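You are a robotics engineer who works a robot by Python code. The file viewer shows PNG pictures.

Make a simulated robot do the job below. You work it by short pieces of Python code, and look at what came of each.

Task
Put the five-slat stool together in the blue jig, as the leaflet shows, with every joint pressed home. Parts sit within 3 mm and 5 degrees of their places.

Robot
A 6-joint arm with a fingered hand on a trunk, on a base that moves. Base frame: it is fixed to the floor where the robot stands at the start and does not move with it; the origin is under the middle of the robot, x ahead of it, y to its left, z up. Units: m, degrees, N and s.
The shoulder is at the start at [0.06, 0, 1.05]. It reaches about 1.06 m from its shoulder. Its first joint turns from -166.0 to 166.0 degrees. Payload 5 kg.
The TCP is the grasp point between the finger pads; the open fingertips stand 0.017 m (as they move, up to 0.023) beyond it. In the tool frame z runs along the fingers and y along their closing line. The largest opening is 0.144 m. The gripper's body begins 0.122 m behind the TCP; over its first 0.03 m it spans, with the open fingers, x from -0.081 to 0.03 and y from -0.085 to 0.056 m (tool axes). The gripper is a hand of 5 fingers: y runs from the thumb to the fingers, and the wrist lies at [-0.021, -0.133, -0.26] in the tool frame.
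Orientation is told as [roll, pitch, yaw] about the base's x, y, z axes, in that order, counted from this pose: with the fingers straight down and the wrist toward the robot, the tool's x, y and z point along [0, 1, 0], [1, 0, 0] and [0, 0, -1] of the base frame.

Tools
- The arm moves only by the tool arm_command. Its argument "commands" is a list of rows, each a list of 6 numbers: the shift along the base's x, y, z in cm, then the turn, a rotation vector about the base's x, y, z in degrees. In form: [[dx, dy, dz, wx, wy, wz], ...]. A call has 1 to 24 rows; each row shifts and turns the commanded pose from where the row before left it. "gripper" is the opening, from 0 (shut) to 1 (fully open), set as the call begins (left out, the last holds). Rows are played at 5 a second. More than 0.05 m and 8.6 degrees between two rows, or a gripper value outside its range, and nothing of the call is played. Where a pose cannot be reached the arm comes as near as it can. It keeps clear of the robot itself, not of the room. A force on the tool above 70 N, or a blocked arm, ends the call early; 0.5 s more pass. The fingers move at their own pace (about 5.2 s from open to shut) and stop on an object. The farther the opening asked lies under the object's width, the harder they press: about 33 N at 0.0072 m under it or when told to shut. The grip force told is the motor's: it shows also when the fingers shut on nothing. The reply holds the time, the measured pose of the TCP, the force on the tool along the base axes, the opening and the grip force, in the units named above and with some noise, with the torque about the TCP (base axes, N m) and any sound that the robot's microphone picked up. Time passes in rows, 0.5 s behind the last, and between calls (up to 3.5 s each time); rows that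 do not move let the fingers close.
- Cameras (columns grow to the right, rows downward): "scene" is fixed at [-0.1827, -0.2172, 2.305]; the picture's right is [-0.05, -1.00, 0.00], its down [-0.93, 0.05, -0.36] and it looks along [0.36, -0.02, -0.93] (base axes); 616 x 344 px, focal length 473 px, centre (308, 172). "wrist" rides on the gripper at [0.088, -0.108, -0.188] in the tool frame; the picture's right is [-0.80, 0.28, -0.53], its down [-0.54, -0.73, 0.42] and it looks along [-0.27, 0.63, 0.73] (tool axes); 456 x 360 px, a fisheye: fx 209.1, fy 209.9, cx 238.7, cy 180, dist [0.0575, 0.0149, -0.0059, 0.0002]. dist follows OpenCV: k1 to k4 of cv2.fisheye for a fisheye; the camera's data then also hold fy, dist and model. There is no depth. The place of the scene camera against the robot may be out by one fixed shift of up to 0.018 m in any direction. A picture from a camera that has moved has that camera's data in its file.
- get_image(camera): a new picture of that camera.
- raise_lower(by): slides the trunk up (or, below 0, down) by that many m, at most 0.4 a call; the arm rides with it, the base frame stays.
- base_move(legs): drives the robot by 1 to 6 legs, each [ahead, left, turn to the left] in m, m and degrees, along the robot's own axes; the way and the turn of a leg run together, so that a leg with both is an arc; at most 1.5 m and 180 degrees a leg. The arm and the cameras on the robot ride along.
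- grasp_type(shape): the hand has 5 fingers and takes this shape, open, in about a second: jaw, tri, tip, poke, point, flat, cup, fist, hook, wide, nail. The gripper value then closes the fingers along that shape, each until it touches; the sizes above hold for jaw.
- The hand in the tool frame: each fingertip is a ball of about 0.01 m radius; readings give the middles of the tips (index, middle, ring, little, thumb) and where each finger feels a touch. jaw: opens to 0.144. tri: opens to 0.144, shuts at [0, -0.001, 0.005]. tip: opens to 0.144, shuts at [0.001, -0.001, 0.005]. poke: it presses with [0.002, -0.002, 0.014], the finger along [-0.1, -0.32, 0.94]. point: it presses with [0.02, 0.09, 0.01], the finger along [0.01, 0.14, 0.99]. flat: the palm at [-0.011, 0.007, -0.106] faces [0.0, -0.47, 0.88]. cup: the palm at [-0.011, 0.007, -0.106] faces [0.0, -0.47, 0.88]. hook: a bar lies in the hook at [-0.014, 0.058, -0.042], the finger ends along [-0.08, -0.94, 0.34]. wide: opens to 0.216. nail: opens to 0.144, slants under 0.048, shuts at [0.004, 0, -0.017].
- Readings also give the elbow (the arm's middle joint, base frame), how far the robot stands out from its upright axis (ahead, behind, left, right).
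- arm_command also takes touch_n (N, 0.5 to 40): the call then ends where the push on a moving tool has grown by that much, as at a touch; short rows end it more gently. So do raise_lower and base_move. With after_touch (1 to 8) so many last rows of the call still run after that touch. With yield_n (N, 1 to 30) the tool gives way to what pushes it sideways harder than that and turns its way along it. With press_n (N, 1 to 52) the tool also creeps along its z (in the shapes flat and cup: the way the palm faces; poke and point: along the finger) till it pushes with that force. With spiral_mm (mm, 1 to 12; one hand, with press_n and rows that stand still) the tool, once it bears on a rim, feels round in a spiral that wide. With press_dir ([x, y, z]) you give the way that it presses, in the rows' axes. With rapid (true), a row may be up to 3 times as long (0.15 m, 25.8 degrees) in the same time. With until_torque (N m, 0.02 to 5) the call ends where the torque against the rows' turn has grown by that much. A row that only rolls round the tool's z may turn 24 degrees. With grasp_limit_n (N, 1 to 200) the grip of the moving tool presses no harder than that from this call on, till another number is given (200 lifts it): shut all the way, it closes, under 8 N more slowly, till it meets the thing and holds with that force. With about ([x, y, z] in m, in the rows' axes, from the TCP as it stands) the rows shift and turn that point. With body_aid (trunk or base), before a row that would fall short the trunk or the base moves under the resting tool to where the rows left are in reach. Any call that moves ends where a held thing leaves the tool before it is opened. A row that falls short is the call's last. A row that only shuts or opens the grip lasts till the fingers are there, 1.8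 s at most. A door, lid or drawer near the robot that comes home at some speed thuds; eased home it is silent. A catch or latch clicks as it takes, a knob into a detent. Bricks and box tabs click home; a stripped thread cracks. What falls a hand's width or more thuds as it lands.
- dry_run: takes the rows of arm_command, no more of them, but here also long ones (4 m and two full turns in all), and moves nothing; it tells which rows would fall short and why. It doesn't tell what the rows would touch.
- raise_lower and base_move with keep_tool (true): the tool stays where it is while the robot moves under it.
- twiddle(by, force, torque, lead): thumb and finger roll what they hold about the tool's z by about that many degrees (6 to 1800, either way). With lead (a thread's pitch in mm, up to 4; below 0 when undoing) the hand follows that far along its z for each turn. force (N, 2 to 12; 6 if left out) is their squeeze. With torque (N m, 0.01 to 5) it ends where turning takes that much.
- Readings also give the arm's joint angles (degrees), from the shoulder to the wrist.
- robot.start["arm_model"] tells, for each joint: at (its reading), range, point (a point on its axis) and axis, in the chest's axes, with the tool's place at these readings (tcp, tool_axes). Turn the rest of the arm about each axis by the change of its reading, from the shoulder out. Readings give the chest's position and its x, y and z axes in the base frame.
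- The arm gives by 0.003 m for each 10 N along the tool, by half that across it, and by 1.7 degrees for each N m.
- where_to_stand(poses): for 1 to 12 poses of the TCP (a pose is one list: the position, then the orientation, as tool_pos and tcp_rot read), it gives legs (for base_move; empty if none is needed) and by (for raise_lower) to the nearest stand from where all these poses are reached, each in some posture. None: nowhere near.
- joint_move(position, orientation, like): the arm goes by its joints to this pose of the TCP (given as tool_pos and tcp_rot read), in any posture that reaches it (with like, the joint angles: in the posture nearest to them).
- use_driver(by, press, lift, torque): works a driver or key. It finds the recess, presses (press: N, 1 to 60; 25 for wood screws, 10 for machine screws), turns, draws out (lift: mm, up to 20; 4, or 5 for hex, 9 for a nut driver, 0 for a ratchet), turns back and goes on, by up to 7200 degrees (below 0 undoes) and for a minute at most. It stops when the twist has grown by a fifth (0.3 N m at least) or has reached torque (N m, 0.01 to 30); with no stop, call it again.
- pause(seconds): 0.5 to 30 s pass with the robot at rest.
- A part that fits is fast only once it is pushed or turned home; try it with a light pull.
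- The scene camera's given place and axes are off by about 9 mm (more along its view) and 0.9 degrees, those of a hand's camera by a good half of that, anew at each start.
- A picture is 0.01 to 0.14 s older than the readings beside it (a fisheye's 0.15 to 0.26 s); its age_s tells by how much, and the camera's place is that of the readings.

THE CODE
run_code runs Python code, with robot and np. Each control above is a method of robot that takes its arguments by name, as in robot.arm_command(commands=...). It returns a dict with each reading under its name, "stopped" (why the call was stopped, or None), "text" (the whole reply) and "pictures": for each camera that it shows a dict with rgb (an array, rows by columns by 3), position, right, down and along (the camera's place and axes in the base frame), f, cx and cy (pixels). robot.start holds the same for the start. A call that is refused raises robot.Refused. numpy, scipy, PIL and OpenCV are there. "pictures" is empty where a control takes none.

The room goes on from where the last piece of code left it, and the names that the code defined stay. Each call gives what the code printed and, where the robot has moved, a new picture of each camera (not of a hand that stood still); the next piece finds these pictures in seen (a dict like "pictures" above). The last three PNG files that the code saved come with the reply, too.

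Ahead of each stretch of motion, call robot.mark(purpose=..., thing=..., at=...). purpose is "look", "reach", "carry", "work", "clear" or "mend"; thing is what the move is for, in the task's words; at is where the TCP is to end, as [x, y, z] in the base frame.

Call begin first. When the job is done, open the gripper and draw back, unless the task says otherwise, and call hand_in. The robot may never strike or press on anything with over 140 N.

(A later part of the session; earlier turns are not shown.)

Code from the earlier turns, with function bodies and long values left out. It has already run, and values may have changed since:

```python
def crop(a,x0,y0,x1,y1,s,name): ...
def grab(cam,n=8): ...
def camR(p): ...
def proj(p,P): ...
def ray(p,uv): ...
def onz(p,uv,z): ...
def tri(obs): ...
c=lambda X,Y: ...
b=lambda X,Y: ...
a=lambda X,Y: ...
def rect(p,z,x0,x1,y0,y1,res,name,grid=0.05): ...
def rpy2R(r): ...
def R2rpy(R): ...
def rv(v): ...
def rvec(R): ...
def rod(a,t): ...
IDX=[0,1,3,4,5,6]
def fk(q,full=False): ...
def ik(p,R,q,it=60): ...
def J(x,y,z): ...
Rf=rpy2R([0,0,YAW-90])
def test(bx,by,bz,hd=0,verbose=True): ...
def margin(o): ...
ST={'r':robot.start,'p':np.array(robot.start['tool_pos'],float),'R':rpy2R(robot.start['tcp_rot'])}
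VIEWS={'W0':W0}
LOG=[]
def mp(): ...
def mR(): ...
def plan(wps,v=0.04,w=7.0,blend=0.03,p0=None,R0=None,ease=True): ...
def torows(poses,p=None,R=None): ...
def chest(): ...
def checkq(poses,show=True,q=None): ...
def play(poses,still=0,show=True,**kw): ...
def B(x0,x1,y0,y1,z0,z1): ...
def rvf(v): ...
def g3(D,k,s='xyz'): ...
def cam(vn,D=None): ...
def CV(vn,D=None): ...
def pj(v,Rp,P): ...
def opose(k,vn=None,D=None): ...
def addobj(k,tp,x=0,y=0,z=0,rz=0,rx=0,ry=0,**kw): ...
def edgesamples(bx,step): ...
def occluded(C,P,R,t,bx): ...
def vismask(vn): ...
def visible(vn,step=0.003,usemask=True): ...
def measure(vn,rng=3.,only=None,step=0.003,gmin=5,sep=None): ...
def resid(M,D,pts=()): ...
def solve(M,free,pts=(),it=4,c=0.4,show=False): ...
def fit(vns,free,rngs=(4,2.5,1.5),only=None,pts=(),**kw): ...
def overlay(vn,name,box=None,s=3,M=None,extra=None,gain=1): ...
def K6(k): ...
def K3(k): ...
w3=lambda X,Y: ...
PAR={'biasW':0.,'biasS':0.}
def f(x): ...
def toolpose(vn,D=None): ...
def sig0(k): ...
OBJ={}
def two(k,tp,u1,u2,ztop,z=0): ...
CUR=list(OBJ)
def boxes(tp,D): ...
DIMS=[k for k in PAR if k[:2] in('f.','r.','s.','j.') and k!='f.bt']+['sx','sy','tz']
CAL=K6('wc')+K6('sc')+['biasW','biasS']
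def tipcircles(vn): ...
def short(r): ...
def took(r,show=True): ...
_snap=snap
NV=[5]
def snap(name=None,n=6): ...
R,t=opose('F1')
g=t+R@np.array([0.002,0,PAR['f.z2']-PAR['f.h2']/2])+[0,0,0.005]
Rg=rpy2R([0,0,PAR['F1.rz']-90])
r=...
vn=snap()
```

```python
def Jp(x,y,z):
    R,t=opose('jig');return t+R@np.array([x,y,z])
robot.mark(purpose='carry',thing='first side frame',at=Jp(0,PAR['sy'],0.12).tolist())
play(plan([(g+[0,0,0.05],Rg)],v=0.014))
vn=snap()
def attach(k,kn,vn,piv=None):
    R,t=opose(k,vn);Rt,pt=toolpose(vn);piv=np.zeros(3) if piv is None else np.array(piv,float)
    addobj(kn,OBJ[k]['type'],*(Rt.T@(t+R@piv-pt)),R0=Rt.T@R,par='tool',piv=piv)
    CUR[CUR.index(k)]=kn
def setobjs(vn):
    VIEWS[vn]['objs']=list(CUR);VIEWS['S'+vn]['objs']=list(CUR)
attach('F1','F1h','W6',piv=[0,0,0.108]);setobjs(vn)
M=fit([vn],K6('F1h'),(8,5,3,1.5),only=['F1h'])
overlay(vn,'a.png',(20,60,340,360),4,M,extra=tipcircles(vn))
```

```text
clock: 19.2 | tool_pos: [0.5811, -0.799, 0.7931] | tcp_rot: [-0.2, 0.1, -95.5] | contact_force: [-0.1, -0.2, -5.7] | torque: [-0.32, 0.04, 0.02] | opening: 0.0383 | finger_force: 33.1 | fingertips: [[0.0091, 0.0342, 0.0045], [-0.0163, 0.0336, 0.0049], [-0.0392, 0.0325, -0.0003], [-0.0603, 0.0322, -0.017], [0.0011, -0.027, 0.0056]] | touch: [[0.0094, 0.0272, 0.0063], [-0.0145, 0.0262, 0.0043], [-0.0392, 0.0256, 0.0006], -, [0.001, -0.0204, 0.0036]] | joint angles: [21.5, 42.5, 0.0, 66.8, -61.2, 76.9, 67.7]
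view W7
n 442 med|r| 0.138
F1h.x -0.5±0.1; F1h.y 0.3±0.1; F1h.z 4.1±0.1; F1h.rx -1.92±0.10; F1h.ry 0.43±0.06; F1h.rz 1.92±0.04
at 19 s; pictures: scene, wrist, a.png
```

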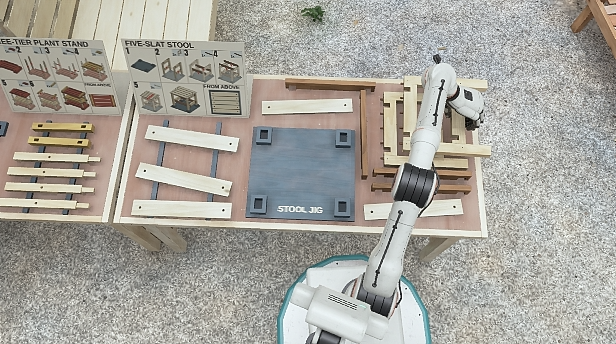

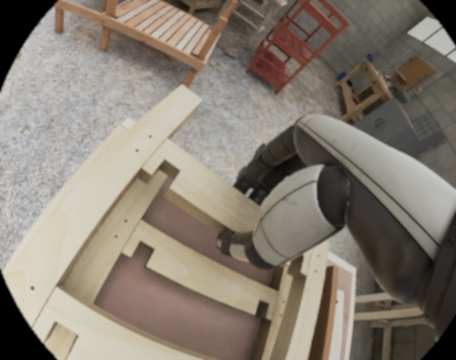

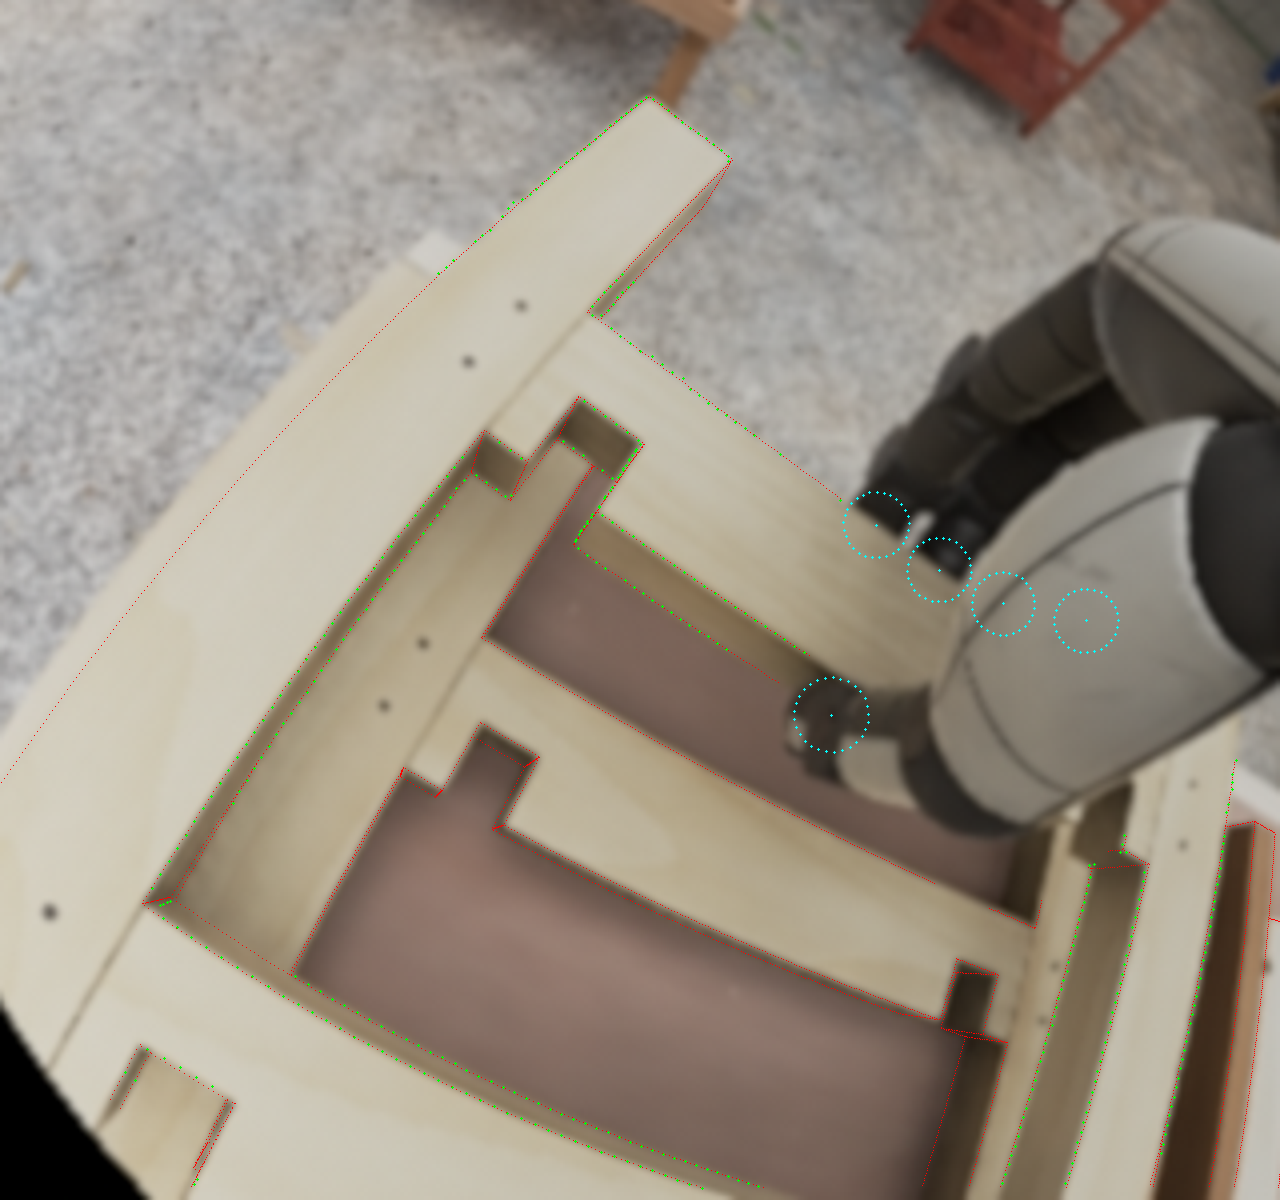

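```python
v=CV('W7');R,p=toolpose('W7')
for X,Y in[(890,470),(915,440),(950,385),(980,355),(1040,325),(1100,290),(1130,270)]:
    d=R.T@ray(v,(20+X/4,60+Y/4));o=R.T@(v['position']-p);print('index axis',o+d*(0.011-o[0])/d[0])
def inhand(k):
    o=OBJ[k];D=PAR;R=rvf([0,0,D[k+'.rz']])@rvf([D[k+'.rx'],D[k+'.ry'],0])@o['R0'];return R,g3(D,k+'.')-R@o['piv']
def toolfor(k,Ro,to):
    R,t=inhand(k);Rt=Ro@R.T;return to-Rt@t,Rt
RJ=opose('jig')[0]
pe,Re=toolfor('F1h',RJ,Jp(0,PAR['sy'],0.036+0.022));print(pe,R2rpy(Re))
sl=lambda Ra,Rb,f:rv(f*rvec(Rb@Ra.T))@Ra
PP=plan([((0.57,-0.76,0.87),sl(Rg,Re,0.2)),((0.48,-0.42,0.91),Re),(pe+[0,-0.02,0.035],Re),(pe,Re)],v=0.042,w=7)
checkq(PP);print(len(PP));print(robot.dry_run(commands=torows(PP))['text'])
```

```text
index axis [0.011 0.057 0.006]
index axis [ 0.011   0.0636 -0.0052]
index axis [ 0.011   0.0814 -0.0169]
index axis [ 0.011   0.0848 -0.0315]
index axis [ 0.011   0.0723 -0.063 ]
index axis [ 0.011   0.0648 -0.0881]
index axis [ 0.011   0.0628 -0.0991]
[ 0.4359 -0.092   0.8657] [133.812   86.9135  39.2237]
[ 0.579 -0.792  0.805] [  0.   3. -96.] [ 22.  41.   0.  66. -58.  78.  64.] 0.0 dq 3.0
[ 0.576 -0.779  0.831] [  0.   9. -95.] [ 24.  40.   0.  63. -52.  82.  56.] 0.0 dq 8.0
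[ 0.571 -0.765  0.859] [  0.  16. -95.] [ 25.  39.   0.  59. -46.  89.  48.] 0.0 dq 8.0
[ 0.565 -0.741  0.872] [  0.  23. -95.] [ 27.  38.   0.  59. -41.  93.  43.] 0.0 dq 5.0
[ 0.557 -0.71   0.876] [  1.  29. -95.] [ 27.  36.   0.  61. -35.  95.  40.] 0.0 dq 6.0
[ 0.548 -0.678  0.88 ] [  1.  36. -94.] [ 28.  34.   0.  64. -30.  97.  37.] 0.0 dq 6.0
[ 0.54  -0.647  0.883] [  1.  43. -94.] [ 29.  32.   0.  68. -24.  98.  35.] 0.0 dq 6.0
[ 0.532 -0.616  0.887] [  2.  50. -93.] [ 29.  31.   0.  71. -19.  99.  33.] 0.0 dq 6.0
[ 0.524 -0.585  0.891] [  2.  56. -93.] [ 30.  29.   0.  75. -13. 101.  30.] 0.0 dq 6.0
[ 0.515 -0.554  0.894] [  3.  63. -92.] [ 30.  28.   0.  79.  -7. 102.  28.] 0.0 dq 6.0
[ 0.507 -0.523  0.898] [  5.  70. -90.] [ 30.  27.   0.  84.  -2. 102.  25.] 0.0 dq 6.0
[ 0.499 -0.492  0.902] [  8.  76. -87.] [ 30.  26.   0.  88.   4. 103.  22.] 0.0 dq 5.0
[ 0.491 -0.461  0.905] [ 17.  83. -78.] [ 30.  25.   0.  93.   9. 104.  19.] 0.0 dq 5.0
[ 0.483 -0.429  0.909] [ 85.  88. -10.] [ 29.  24.   0.  97.  14. 105.  16.] 0.0 dq 5.0
[ 0.476 -0.392  0.909] [133.  87.  39.] [ 26.  22.   0. 102.  19. 102.  16.] 0.0 dq 5.0
[ 0.47  -0.352  0.908] [134.  87.  39.] [ 22.  19.   0. 107.  23.  98.  19.] 0.0 dq 4.0
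[ 0.464 -0.312  0.907] [134.  87.  39.] [ 18.  17.   0. 111.  27.  93.  22.] 0.0 dq 4.0
[ 0.459 -0.272  0.906] [134.  87.  39.] [ 14.  14.   0. 114.  31.  89.  25.] 0.0 dq 4.0
[ 0.453 -0.232  0.904] [134.  87.  39.] [  9.  13.   0. 117.  36.  84.  28.] 0.0 dq 5.0
[ 0.447 -0.192  0.903] [134.  87.  39.] [  4.  11.   0. 119.  40.  80.  31.] 0.0 dq 5.0
[ 0.442 -0.151  0.902] [134.  87.  39.] [ -1.  10.   0. 120.  45.  75.  34.] 0.0 dq 5.0
[ 0.437 -0.115  0.896] [134.  87.  39.] [ -6.  11.   0. 121.  49.  70.  36.] 0.0 dq 5.0
[ 0.436 -0.099  0.877] [134.  87.  39.] [ -8.  13.   0. 121.  52.  67.  35.] 0.0 dq 3.0
[ 0.436 -0.092  0.866] [134.  87.  39.] [ -9.  14.   0. 121.  54.  66.  34.] 0.0 dq 2.0
24
every row is in reach
fingertips at the last pose, as now bent (base frame): [[0.447, -0.086, 0.834], [0.422, -0.084, 0.834], [0.399, -0.087, 0.833], [0.375, -0.102, 0.832], [0.436, -0.087, 0.894]]
at 19 s; pictures: scene, wrist
```

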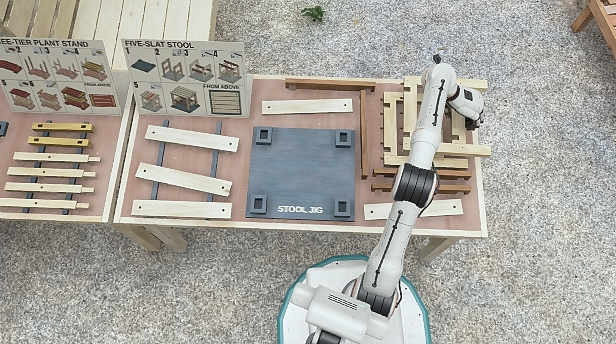

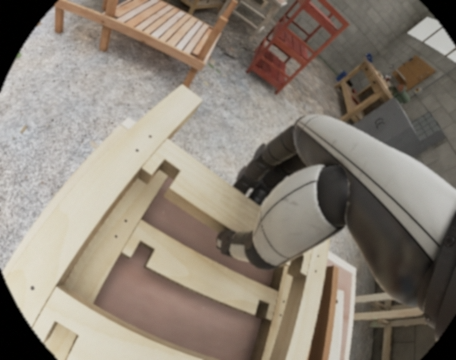

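```python
play(PP)
vn=snap()
def reattach(k,kn):
    o=OBJ[k];R,t=inhand(k);addobj(kn,o['type'],*(t+R@o['piv']),R0=R,par='tool',piv=o['piv']);CUR[CUR.index(k)]=kn
reattach('F1h','F1i');setobjs(vn)
M=fit([vn,'S'+vn],K6('F1i'),(8,5,3,1.5),only=['F1i'])
overlay(vn,'a.png',(20,60,340,360),4,M,extra=tipcircles(vn))
overlay('S'+vn,'b.png',(220,60,420,230),6,M,extra=tipcircles('S'+vn))
```

```text
clock: 24.5 | tool_pos: [0.4374, -0.0907, 0.8677] | tcp_rot: [141.9, 86.4, 47.2] | contact_force: [-1.2, -0.2, -6.3] | torque: [-0.01, -0.04, 0.01] | opening: 0.0391 | finger_force: 32.8 | fingertips: [[0.009, 0.0342, 0.0052], [-0.0144, 0.0338, 0.0059], [-0.0386, 0.0343, 0.0001], [-0.0603, 0.0322, -0.017], [-0.0009, -0.0276, 0.0044]] | touch: [[0.0087, 0.027, 0.007], [-0.015, 0.0266, 0.0063], [-0.0391, 0.0266, -0.0002], -, [0.0, -0.0197, 0.0041]] | joint angles: [-8.5, 14.5, 0.0, 121.0, 55.0, 66.6, 33.1]
view W8
n 696 med|r| 0.32
F1i.x -1.5±0.1; F1i.y 1.4±0.1; F1i.z 3.8±0.2; F1i.rx 2.17±0.10; F1i.ry 0.03±0.07; F1i.rz -1.70±0.05
at 25 s; pictures: scene, wrist, a.png, b.png
```

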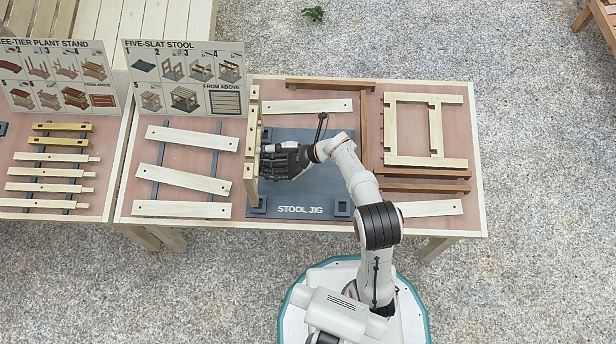

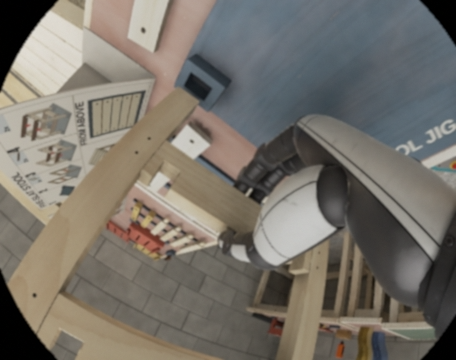

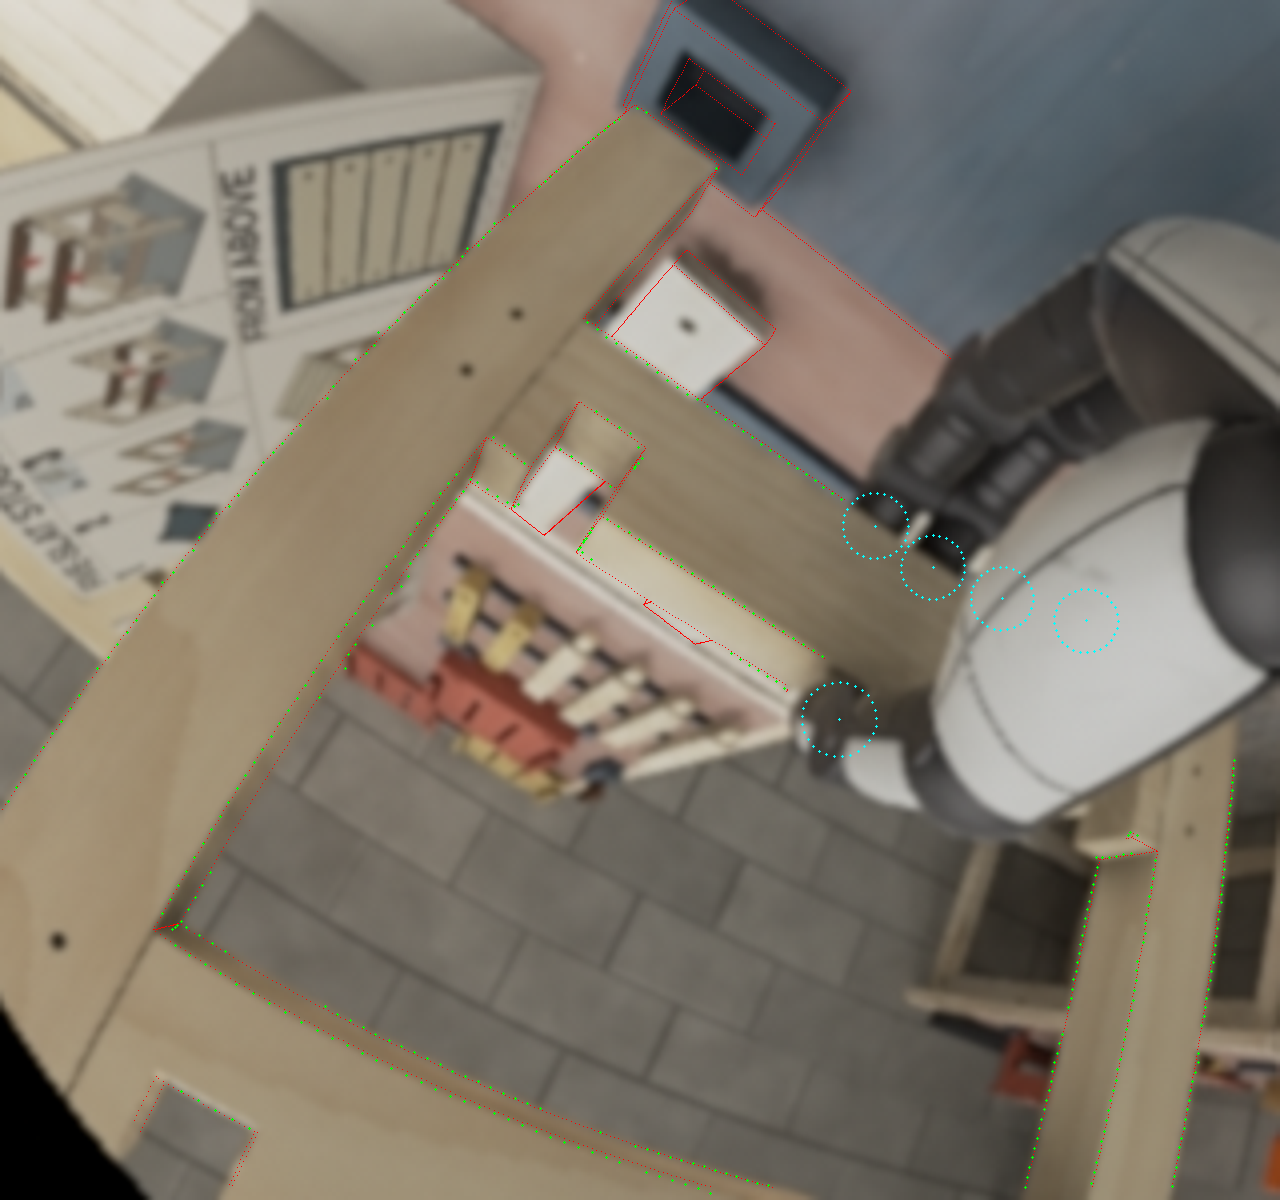

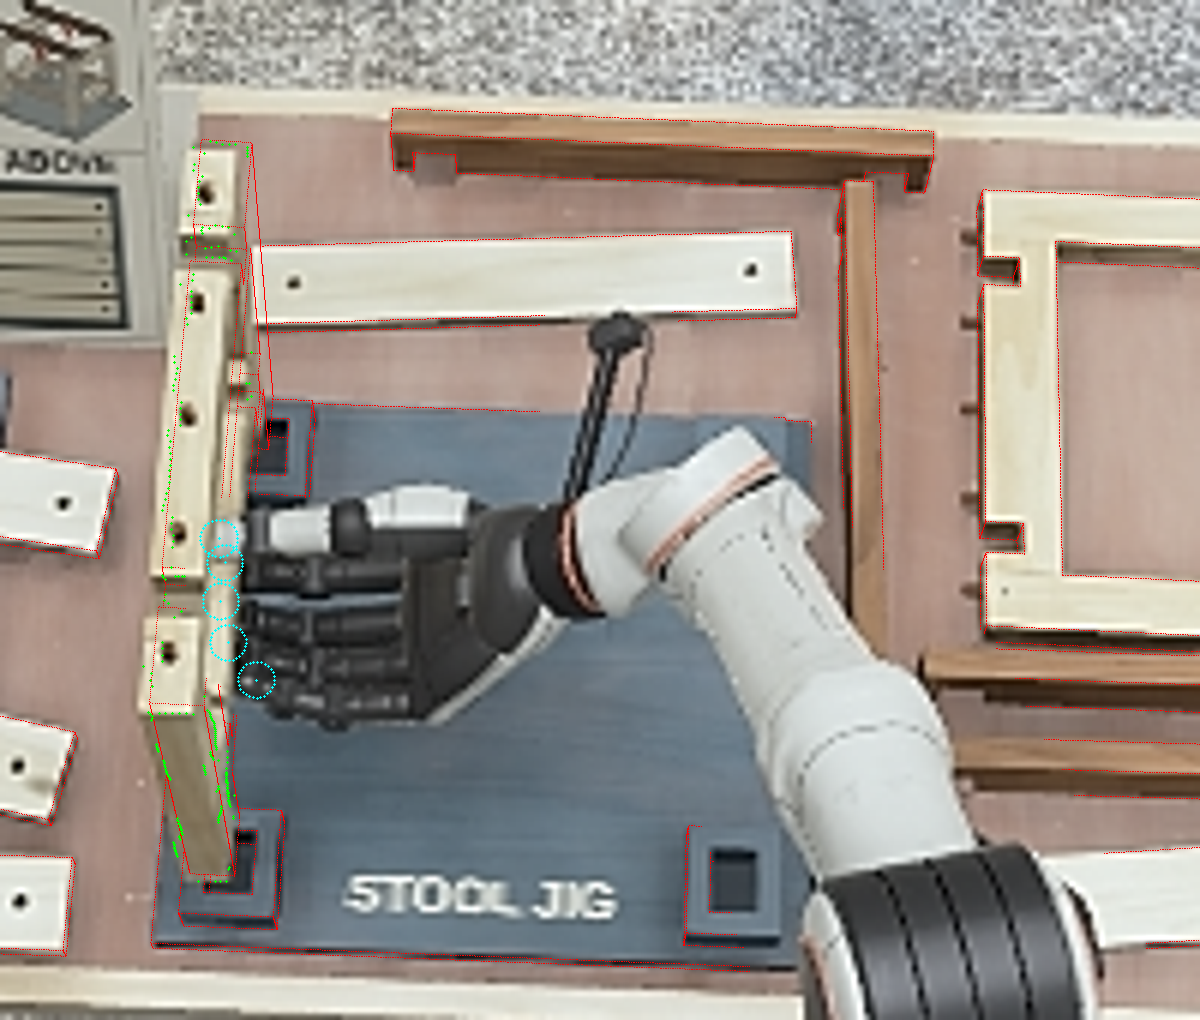

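```python
def clone(k,kn):
    OBJ[kn]=dict(OBJ[k])
    for c in['x','y','z','rx','ry','rz']:PAR[kn+'.'+c]=PAR[k+'.'+c]
    if k in CUR: CUR[CUR.index(k)]=kn
clone('F2','F2b');setobjs('W8')
M=fit(['W8'],K6('F1i'),(3,1.5),only=['F1i'])
GV=['S0','W0','W1','W2','W3','W4','W5','W8','SW8']
GF=DIMS+CAL+sum([K3(k) for k in['jig','sA','sB','sC','sD','sE','r1','r2','r3','r4','F1','F2','F2b']],[])+['sA.z','sB.z','sC.z']+K6('F1i')
def vfree(vs): return sum([K6(v) for v in sorted({v.lstrip('S') for v in vs if v!='S0'})],[])
M=fit(GV[:-1],GF+vfree(GV),(4,2))
M=fit(GV,GF+vfree(GV),(3,2,1.5))
overlay(vn,'a.png',(60,0,340,260),4,M)
overlay('S'+vn,'b.png',(220,60,420,230),6,M)
```

```text
n 436 med|r| 0.193
F1i.x -1.4±0.1; F1i.y 1.4±0.1; F1i.z 3.8±0.2; F1i.rx 2.14±0.11; F1i.ry -0.00±0.07; F1i.rz -1.69±0.05
n 11025 med|r| 0.114
f.lw 35.2±0.1; f.lt 25.5±0.1; f.H 298.7±0.4; f.h1 45.3±0.2; f.h2 45.1±0.1; f.z2 129.7±0.3; f.nc1 91.4±0.2; f.nc2 91.3±0.1; f.nd1 22.9±0.2; f.nd2 23.0±0.2; f.nw 20.4±0.2; r.L 342.8±0.6; r.t 18.1±0.1; r.h 45.1±0.2; r.nw 27.2±1.0; r.nd 23.0±0.5; s.w 55.5±0.3; s.L 342.0±0.6; s.t 12.4±0.3; j.px 174.5±0.3; j.py 189.2±0.3; j.pt 11.0±0.4; j.h 36.6±0.4; j.ix 38.1±0.4; j.iy 28.0±0.4; j.ox 63.9±0.3; j.oy 54.0±0.3; j.pn 175.8±0.4; sx 131.8±0.1; sy 144.4±0.2; tz 701.8±0.5; wc.x -4.6±0.6; wc.y -4.7±0.4; wc.z 0.7±0.3; wc.rx 0.45±0.04; wc.ry -0.12±0.04; wc.rz -0.12±0.04; sc.x -6.7±2.7; sc.y -7.1±3.3; sc.z -12.6±2.1; sc.rx -0.16±0.10; sc.ry 0.06±0.11; sc.rz -0.05±0.04; biasW 0.84±0.05; biasS 0.17±0.08; jig.x 422.7±0.6; jig.y -237.3±0.4; jig.rz -5.26±0.05; sA.x 571.2±0.8; sA.y 159.0±1.0; sA.rz -12.06±0.14; sB.x 412.5±1.3; sB.y 182.7±1.4; sB.rz -15.62±0.21; sC.x 302.7±1.4; sC.y 184.1±1.7; sC.rz -4.97±0.20; sD.x 688.2±0.7; sD.y -268.7±0.5; sD.rz -1.05±0.09; sE.x 263.7±0.4; sE.y -617.0±0.6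; sE.rz 0.63±0.11; r1.x 334.6±0.4; r1.y -649.8±0.5; r1.rz -4.68±0.10; r2.x 388.8±0.4; r2.y -660.3±0.6; r2.rz -5.09±0.09; r3.x 557.3±0.7; r3.y -469.1±0.3; r3.rz -94.03±0.10; r4.x 769.4±0.7; r4.y -361.1±0.6; r4.rz -5.73±0.10; F1.x 566.2±0.5; F1.y -907.0±0.5; F1.rz -5.78±0.05; F2.x 550.4±0.5; F2.y -845.0±0.5; F2.rz -5.78±0.06; F2b.x 552.6±4.0; F2b.y -843.2±4.0; F2b.rz -5.67±3.00; sA.z 11.7±0.7; sB.z 11.2±2.5; sC.z 12.2±3.6; F1i.x -3.2±0.5; F1i.y 3.2±0.5; F1i.z 3.1±0.4; F1i.rx 2.15±0.11; F1i.ry -0.14±0.08; F1i.rz -1.62±0.06; W0.x 0.3±0.3; W0.y -0.1±0.3; W0.z 0.4±0.3; W0.rx 0.02±0.05; W0.ry -0.15±0.04; W0.rz -0.05±0.04; W1.x -0.9±0.3; W1.y -0.1±0.3; W1.z -0.3±0.3; W1.rx 0.10±0.04; W1.ry 0.19±0.04; W1.rz -0.06±0.04; W2.x 0.3±0.3; W2.y -0.4±0.3; W2.z 0.1±0.3; W2.rx -0.06±0.04; W2.ry -0.05±0.05; W2.rz 0.17±0.04; W3.x -0.3±0.3; W3.y -0.2±0.3; W3.z -0.7±0.3; W3.rx -0.06±0.05; W3.ry -0.01±0.04; W3.rz -0.05±0.04; W4.x 0.0±0.2; W4.y -0.0±0.2; W4.z 1.6±0.2; W4.rx 0.02±0.05; W4.ry 0.02±0.04; W4.rz -0.01±0.04; W5.x 0.5±0.2; W5.y 0.5±0.2; W5.z -0.8±0.2; W5.rx -0.03±0.05; W5.ry -0.00±0.04; W5.rz -0.07±0.04; W8.x 0.1±0.3; W8.y 0.3±0.3; W8.z -0.3±0.3; W8.rx 0.06±0.05; W8.ry -0.07±0.05; W8.rz 0.05±0.05
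n 13494 med|r| 0.117
f.lw 35.1±0.1; f.lt 25.5±0.1; f.H 298.4±0.4; f.h1 45.3±0.2; f.h2 45.0±0.1; f.z2 129.6±0.3; f.nc1 91.3±0.2; f.nc2 91.3±0.1; f.nd1 22.9±0.2; f.nd2 22.9±0.2; f.nw 20.5±0.2; r.L 342.6±0.5; r.t 18.1±0.1; r.h 45.1±0.2; r.nw 27.2±0.9; r.nd 22.9±0.5; s.w 55.5±0.3; s.L 341.8±0.6; s.t 12.4±0.3; j.px 174.6±0.3; j.py 189.2±0.2; j.pt 10.8±0.4; j.h 36.6±0.4; j.ix 38.0±0.5; j.iy 28.1±0.4; j.ox 63.9±0.4; j.oy 53.9±0.3; j.pn 176.6±0.5; sx 131.7±0.1; sy 144.3±0.2; tz 702.0±0.5; wc.x -4.9±0.6; wc.y -4.8±0.4; wc.z 0.9±0.3; wc.rx 0.42±0.04; wc.ry -0.13±0.04; wc.rz -0.13±0.04; sc.x -6.2±1.7; sc.y -10.9±2.1; sc.z -12.6±1.6; sc.rx -0.19±0.06; sc.ry -0.05±0.07; sc.rz -0.06±0.03; biasW 0.85±0.06; biasS 0.17±0.06; jig.x 422.5±0.5; jig.y -237.6±0.4; jig.rz -5.23±0.05; sA.x 571.0±0.7; sA.y 158.8±0.9; sA.rz -12.09±0.12; sB.x 412.8±1.4; sB.y 182.9±1.4; sB.rz -15.60±0.15; sC.x 302.5±1.4; sC.y 183.9±1.6; sC.rz -4.96±0.15; sD.x 687.8±0.6; sD.y -268.9±0.4; sD.rz -1.06±0.08; sE.x 263.6±0.4; sE.y -617.1±0.6; sE.rz 0.64±0.10; r1.x 334.5±0.4; r1.y -649.9±0.4; r1.rz -4.69±0.09; r2.x 388.7±0.4; r2.y -660.4±0.6; r2.rz -5.10±0.09; r3.x 557.0±0.7; r3.y -469.3±0.3; r3.rz -94.02±0.10; r4.x 769.1±0.6; r4.y -361.2±0.5; r4.rz -5.70±0.09; F1.x 566.0±0.4; F1.y -906.8±0.5; F1.rz -5.77±0.05; F2.x 550.2±0.5; F2.y -844.9±0.5; F2.rz -5.77±0.06; F2b.x 550.0±0.6; F2b.y -844.8±0.6; F2b.rz -5.81±0.13; sA.z 11.4±0.7; sB.z 10.0±2.9; sC.z 12.0±3.6; F1i.x -3.3±0.5; F1i.y 3.0±0.5; F1i.z 3.0±0.4; F1i.rx 2.01±0.10; F1i.ry -0.20±0.07; F1i.rz -1.63±0.06; W0.x 0.3±0.3; W0.y -0.1±0.3; W0.z 0.4±0.3; W0.rx 0.01±0.05; W0.ry -0.13±0.04; W0.rz -0.05±0.05; W1.x -0.9±0.3; W1.y -0.0±0.3; W1.z -0.3±0.3; W1.rx 0.11±0.04; W1.ry 0.20±0.04; W1.rz -0.06±0.04; W2.x 0.3±0.3; W2.y -0.5±0.3; W2.z 0.1±0.3; W2.rx -0.06±0.04; W2.ry -0.03±0.05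; W2.rz 0.16±0.04; W3.x -0.3±0.3; W3.y -0.1±0.3; W3.z -0.7±0.3; W3.rx -0.05±0.05; W3.ry -0.01±0.04; W3.rz -0.04±0.04; W4.x 0.0±0.2; W4.y -0.0±0.2; W4.z 1.5±0.2; W4.rx 0.02±0.05; W4.ry 0.03±0.04; W4.rz -0.01±0.04; W5.x 0.5±0.2; W5.y 0.5±0.2; W5.z -0.7±0.2; W5.rx -0.02±0.05; W5.ry -0.00±0.04; W5.rz -0.06±0.04; W8.x 0.1±0.3; W8.y 0.3±0.3; W8.z -0.3±0.3; W8.rx 0.01±0.05; W8.ry -0.06±0.05; W8.rz 0.03±0.05
at 25 s; pictures: a.png, b.png
```

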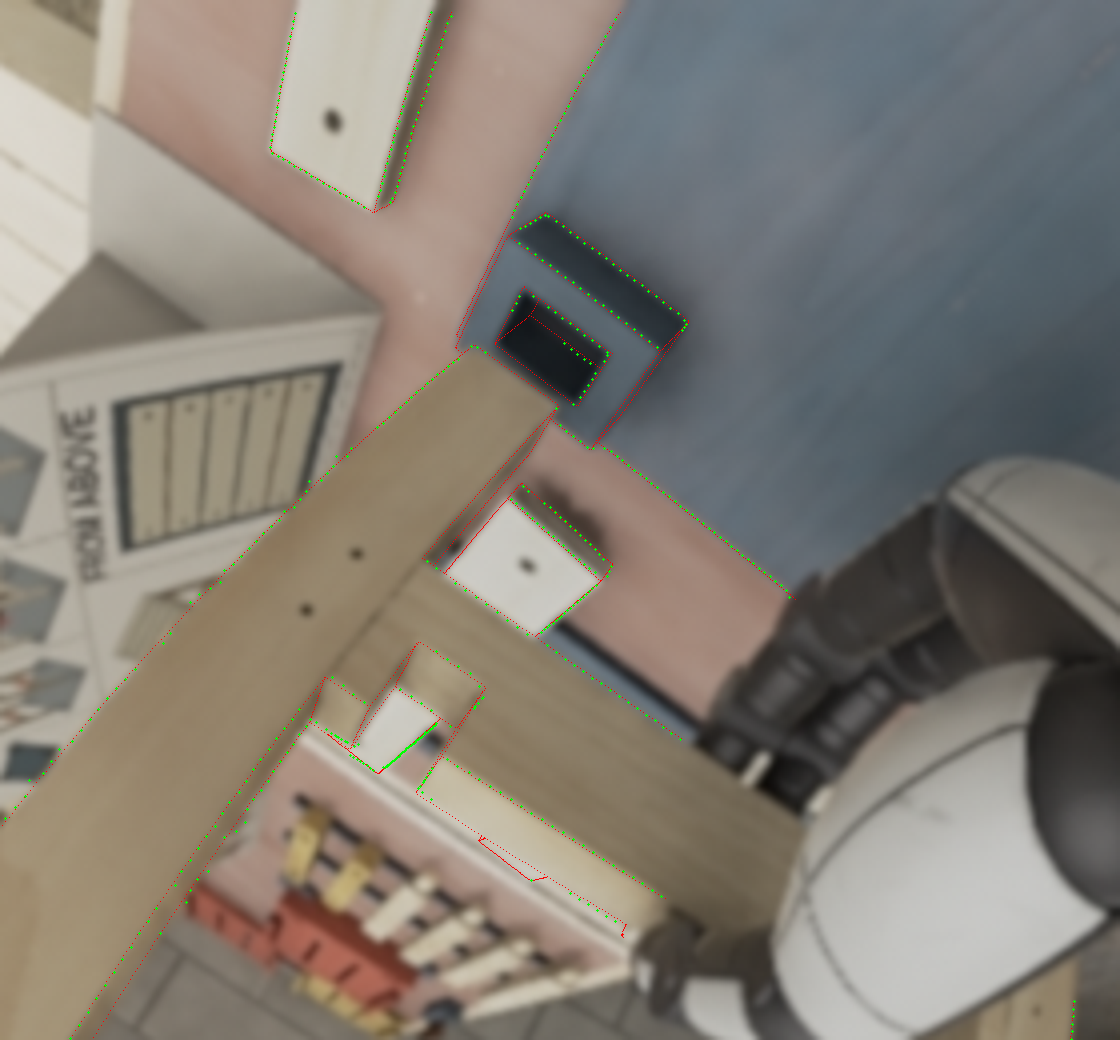

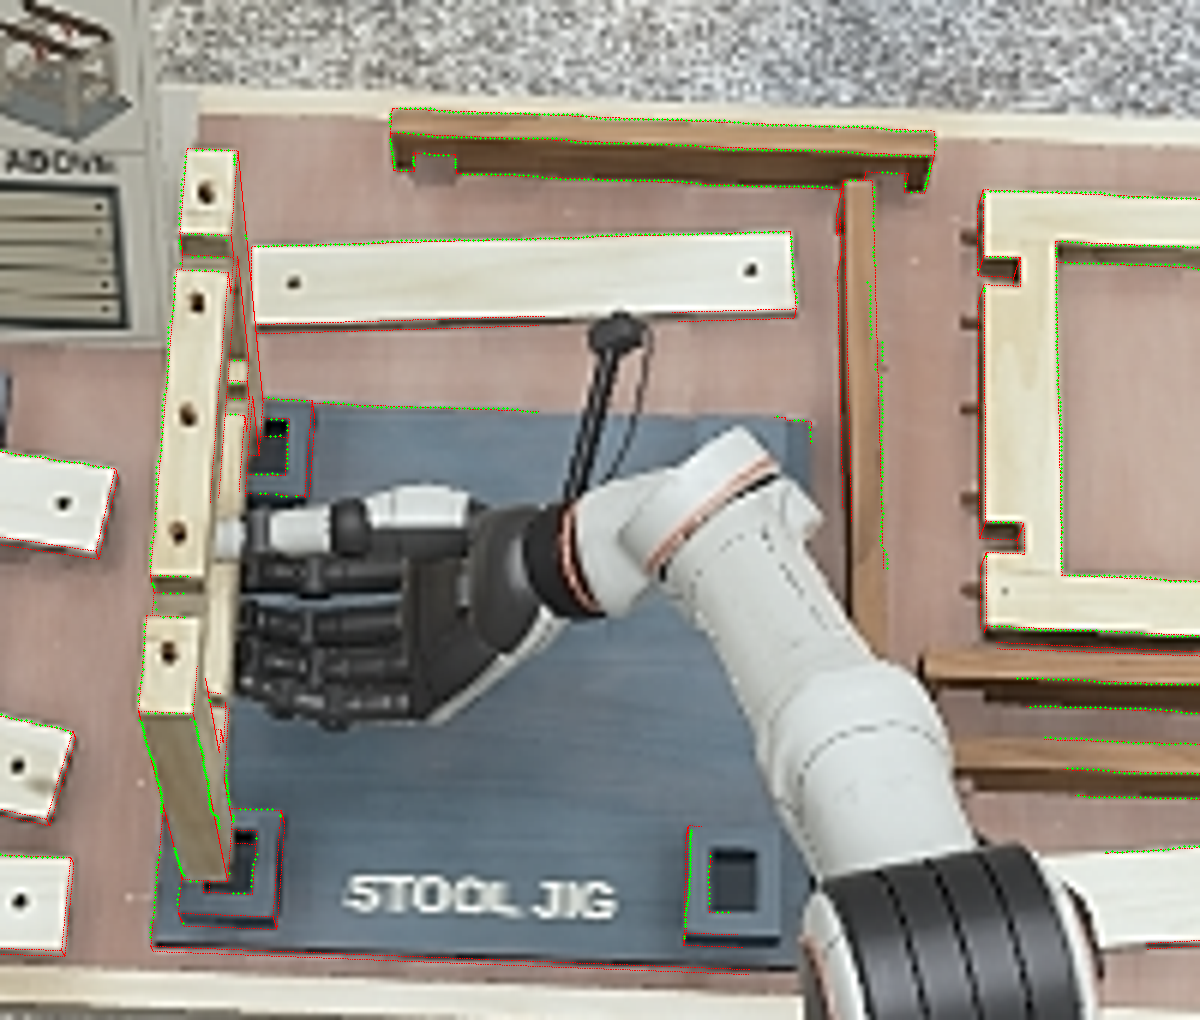

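```python
def sig0(k):
    ang=k[-3:] in('.rx','.ry','.rz')
    if k[0]=='W': return (0,0.12 if ang else 0.0008)
    if k[:3]=='wc.': return (0,0.5 if ang else 0.004)
    if k[:3]=='sc.': return (0,0.9 if ang else 0.012)
    if k[:4]=='bias': return (0,0.5)
    return (PAR.get(k,0),3 if ang else 0.004)
M=fit(GV,GF+vfree(GV),(2,1.5))
def rel(k,vn,ref='jig'):
    R,t=opose(k,vn);Rj,tj=opose(ref,vn);return Rj.T@(t-tj),rvec(Rj.T@R)
print(rel('F1i','W8'))
print('cmd',ST['p'],'meas',toolpose('W8')[1],rvec(toolpose('W8')[0]@ST['R'].T))
```

```text
n 13560 med|r| 0.113
f.lw 35.2±0.1; f.lt 25.5±0.1; f.H 298.7±0.5; f.h1 45.2±0.2; f.h2 45.1±0.1; f.z2 129.8±0.3; f.nc1 91.4±0.2; f.nc2 91.3±0.2; f.nd1 22.8±0.2; f.nd2 23.0±0.2; f.nw 20.5±0.2; r.L 342.6±0.6; r.t 18.1±0.1; r.h 45.2±0.2; r.nw 27.3±0.9; r.nd 23.0±0.5; s.w 55.4±0.3; s.L 342.1±0.7; s.t 12.5±0.3; j.px 174.7±0.4; j.py 189.3±0.3; j.pt 10.7±0.5; j.h 36.7±0.5; j.ix 38.1±0.5; j.iy 28.1±0.4; j.ox 63.9±0.4; j.oy 53.8±0.3; j.pn 175.9±0.5; sx 131.8±0.2; sy 144.5±0.2; tz 701.8±0.8; wc.x -4.8±0.8; wc.y -4.3±0.6; wc.z 0.8±0.6; wc.rx 0.43±0.06; wc.ry -0.12±0.06; wc.rz -0.10±0.07; sc.x -6.9±2.2; sc.y -8.9±2.5; sc.z -12.7±2.0; sc.rx -0.16±0.08; sc.ry 0.02±0.08; sc.rz -0.04±0.05; biasW 0.86±0.06; biasS 0.18±0.06; jig.x 422.6±0.8; jig.y -237.8±0.6; jig.rz -5.25±0.07; sA.x 571.3±1.1; sA.y 158.5±1.1; sA.rz -12.07±0.13; sB.x 413.2±1.5; sB.y 182.7±1.5; sB.rz -15.63±0.16; sC.x 302.7±1.5; sC.y 183.6±1.7; sC.rz -4.98±0.16; sD.x 688.0±0.9; sD.y -269.2±0.7; sD.rz -1.04±0.10; sE.x 263.6±0.6; sE.y -617.1±0.7; sE.rz 0.63±0.12; r1.x 334.4±0.6; r1.y -650.2±0.6; r1.rz -4.73±0.10; r2.x 388.6±0.6; r2.y -660.8±0.7; r2.rz -5.14±0.10; r3.x 557.1±0.9; r3.y -469.7±0.5; r3.rz -94.05±0.11; r4.x 769.2±0.9; r4.y -361.6±0.7; r4.rz -5.72±0.10; F1.x 565.9±0.7; F1.y -907.5±0.7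; F1.rz -5.82±0.07; F2.x 550.2±0.7; F2.y -845.5±0.7; F2.rz -5.81±0.08; F2b.x 550.0±0.8; F2b.y -845.4±0.7; F2b.rz -5.84±0.13; sA.z 11.4±0.7; sB.z 9.4±2.9; sC.z 12.0±3.6; F1i.x -3.3±0.7; F1i.y 3.7±0.6; F1i.z 3.1±0.7; F1i.rx 2.03±0.12; F1i.ry -0.18±0.08; F1i.rz -1.61±0.08; W0.x 0.3±0.7; W0.y -0.2±0.7; W0.z 0.5±0.7; W0.rx -0.01±0.08; W0.ry -0.11±0.08; W0.rz -0.05±0.07; W1.x -1.2±0.5; W1.y -0.2±0.6; W1.z -0.1±0.5; W1.rx 0.15±0.07; W1.ry 0.24±0.07; W1.rz -0.05±0.06; W2.x 0.2±0.5; W2.y -0.5±0.6; W2.z -0.1±0.6; W2.rx -0.06±0.08; W2.ry -0.08±0.08; W2.rz 0.23±0.06; W3.x -0.3±0.5; W3.y -0.2±0.5; W3.z -0.9±0.5; W3.rx -0.04±0.09; W3.ry -0.01±0.08; W3.rz -0.09±0.07; W4.x 0.1±0.4; W4.y 0.2±0.5; W4.z 1.9±0.4; W4.rx -0.04±0.09; W4.ry -0.01±0.07; W4.rz -0.03±0.06; W5.x 0.7±0.4; W5.y 0.5±0.5; W5.z -0.8±0.4; W5.rx -0.04±0.08; W5.ry 0.03±0.06; W5.rz -0.11±0.06; W8.x 0.3±0.6; W8.y 0.5±0.7; W8.z -0.5±0.7; W8.rx -0.01±0.08; W8.ry -0.13±0.09; W8.rz 0.06±0.08
(array([0.0011, 0.1571, 0.0548]), array([ 2.7164, -1.6549,  0.3353]))
cmd [ 0.4359 -0.092   0.8657] meas [ 0.4374 -0.0898  0.8682] [ 0.6757 -0.1172 -0.0173]
at 25 s; pictures: none, as the robot has not moved
```

```python
def aim(k,vn,tl,Rl=None,ref='jig'):
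    """commanded tool pose that puts held object k at tl,Rl in ref's frame (from the commanded pose at view vn)"""
    Rj,tj=opose(ref,vn);Ro=Rj@(np.eye(3) if Rl is None else Rl);to=tj+Rj@np.array(tl)
    pt,Rt=toolfor(k,Ro,to);Rm,pm=toolpose(vn)
    cp,cR=VIEWS[vn].get('cmd',(ST['p'],ST['R']))
    return cp+(pt-pm),Rt@Rm.T@cR
def snap(name=None,n=6):
    if name is None: name='W%d'%NV[0];NV[0]+=1
    _snap(name,n);setobjs(name);VIEWS[name]['cmd']=(ST['p'].copy(),ST['R'].copy())
    R,p=toolpose(name);print('view',name,'track err mm',((p-ST['p'])*1e3).round(1),'deg',rvec(R@ST['R'].T).round(2));return name
pe,Re=aim('F1i','W8',[0,PAR['sy'],PAR['j.h']+0.004])
play(plan([(pe,Re)],v=0.012,w=3))
vn=snap()
reattach('F1i','F1j');setobjs(vn)
M=fit([vn,'S'+vn],K6('F1j')+K6(vn),(3,2,1.5))
print(rel('F1j',vn))
overlay(vn,'a.png',(130,30,290,180),7,M)
overlay('S'+vn,'b.png',(220,70,320,230),7)
```

```text
clock: 25.8 | tool_pos: [0.4381, -0.0982, 0.8518] | tcp_rot: [40.2, 89.3, -55.2] | contact_force: [0.4, 0.3, -5.7] | torque: [-0.08, 0.02, 0.0] | opening: 0.0391 | finger_force: 33.3 | fingertips: [[0.009, 0.0342, 0.0052], [-0.0144, 0.0338, 0.0059], [-0.0386, 0.0343, 0.0001], [-0.0603, 0.0322, -0.017], [-0.0009, -0.0276, 0.0044]] | touch: [[0.0099, 0.0269, 0.0061], [-0.0149, 0.0273, 0.0064], [-0.0384, 0.0274, 0.0], -, [0.0001, -0.0187, 0.004]] | joint angles: [-8.5, 14.7, 0.0, 120.4, 51.4, 65.0, 37.9]
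view W9 track err mm [0.5 1.9 1.4] deg [ 0.02  0.04 -0.38]
n 3550 med|r| 0.131
F1j.x -3.4±0.1; F1j.y 3.8±0.1; F1j.z 3.1±0.1; F1j.rx -0.05±0.09; F1j.ry 0.01±0.06; F1j.rz -0.01±0.05; W9.x 0.2±0.2; W9.y 0.3±0.2; W9.z -0.0±0.2; W9.rx -0.24±0.04; W9.ry -0.05±0.05; W9.rz 0.15±0.04
(array([-0.0009,  0.1426,  0.0396]), array([-0.9484,  0.0257, -0.2009]))
at 26 s; pictures: scene, wrist, a.png, b.png
```

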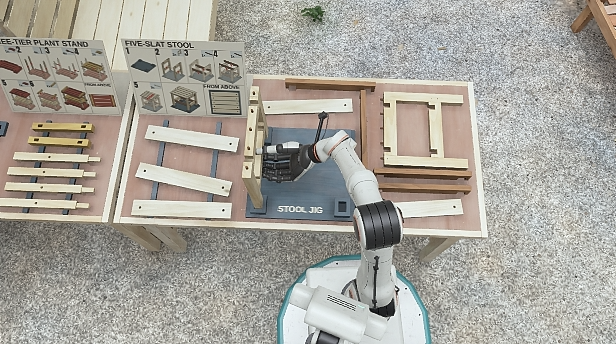

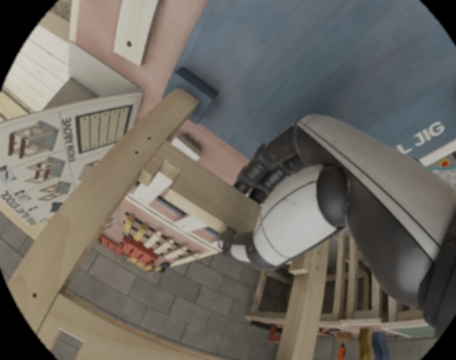

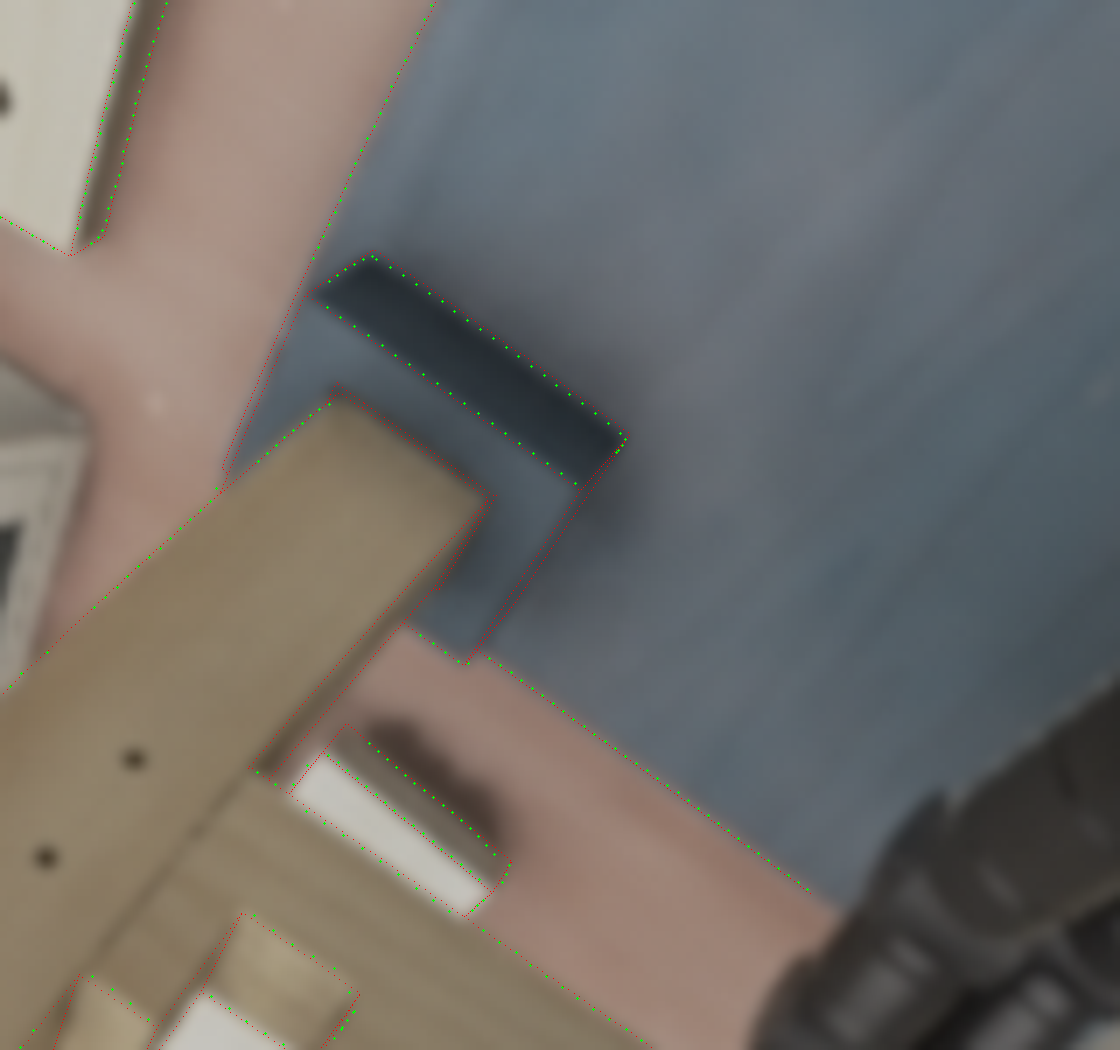

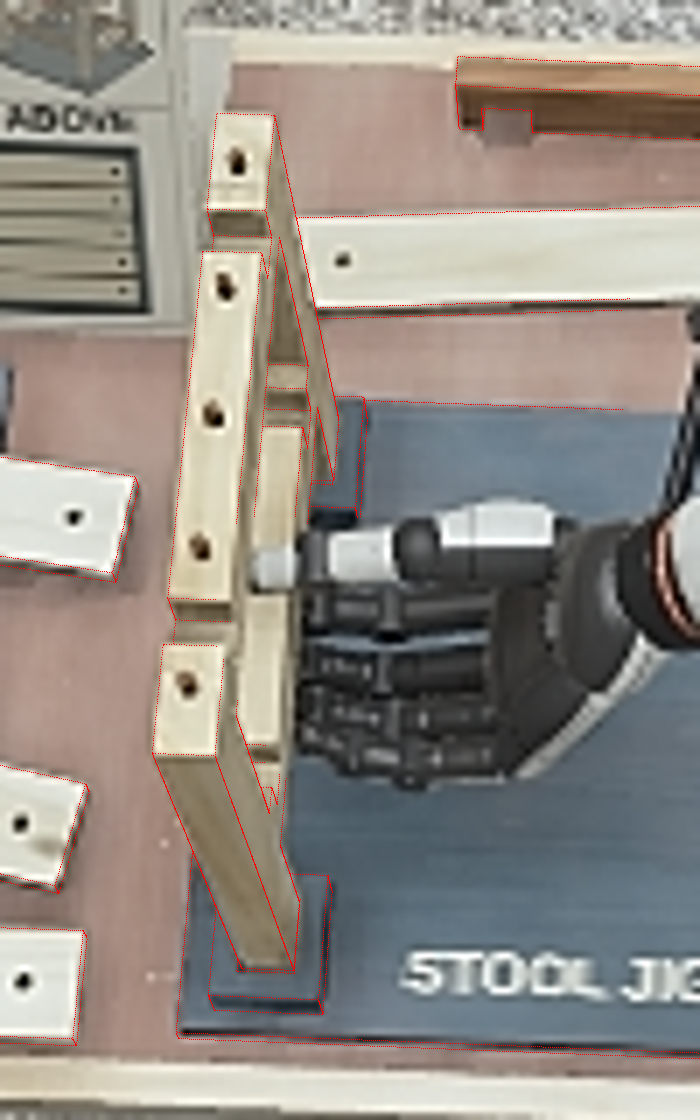

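```python
def qof(p,R,r):
    c=np.array(r['chest position']);Rc=np.array(r['chest axes']).T
    return ik(Rc.T@(p-c),Rc.T@R,r['joint angles'])[0]
cm={'W1':(np.array((0.30,-0.43,0.97)),rpy2R([0,0,-32])),'W2':(np.array((0.70,-0.377,1.0)),Rf),'W5':(g+[0,0,.035],Rg),'W6':(g,Rg),'W7':(g+[0,0,.05],Rg),'W8':PP[-1],'W9':VIEWS['W9']['cmd']}
for k,(p,R) in cm.items():
    r=VIEWS[k]['r'];qc=qof(p,R,r);Rm,pm=toolpose(k);qm=qof(pm,Rm,r);qr=np.array(r['joint angles'])
    print(k,qc[IDX].round(1),'true-cmd',(qm-qc)[IDX].round(2),'read-cmd',(qr-qc)[IDX].round(2))
```

```text
W1 [ 73.2  -2.9 123.4  29.7  43.4 -80.7] true-cmd [-0.37  0.14 -0.28 -0.98 -0.27  1.36] read-cmd [-0.68  0.01 -0.19 -0.56 -0.56  1.23]
W2 [ 21.1  41.   58.4 -62.5  86.7  57.9] true-cmd [-0.08  0.86 -1.36 -0.33  0.93 -0.75] read-cmd [-0.21  1.36 -2.2  -0.6   1.62 -1.13]
W5 [ 21.5  43.1  68.2 -61.2  75.   70. ] true-cmd [-0.01 -0.   -0.04  0.14  0.1  -0.24] read-cmd [-0.   -0.07 -0.05  0.17  0.01 -0.37]
W6 [ 21.5  45.1  69.8 -61.3  71.6  73.9] true-cmd [ 0.02 -0.1  -0.05  0.3   0.02 -0.59] read-cmd [-0.1  -0.21  0.22  0.16 -0.16 -0.25]
W7 [ 21.5  42.2  67.4 -61.2  76.5  68.3] true-cmd [ 0.06  0.11 -0.34  0.16  0.26 -0.6 ] read-cmd [-0.01  0.27 -0.56 -0.    0.38 -0.59]
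W8 [ -8.3  14.  121.2  54.   66.5  33.7] true-cmd [-0.07  0.26 -0.23  0.63  0.37 -0.54] read-cmd [-0.22  0.49 -0.16  0.99  0.06 -0.63]
W9 [ -8.   14.6 120.5  50.9  65.6  37.3] true-cmd [-0.37 -0.24 -0.09  0.06 -0.49  0.81] read-cmd [-0.47  0.1  -0.08  0.45 -0.58  0.56]
at 26 s; pictures: none, as the robot has not moved
```

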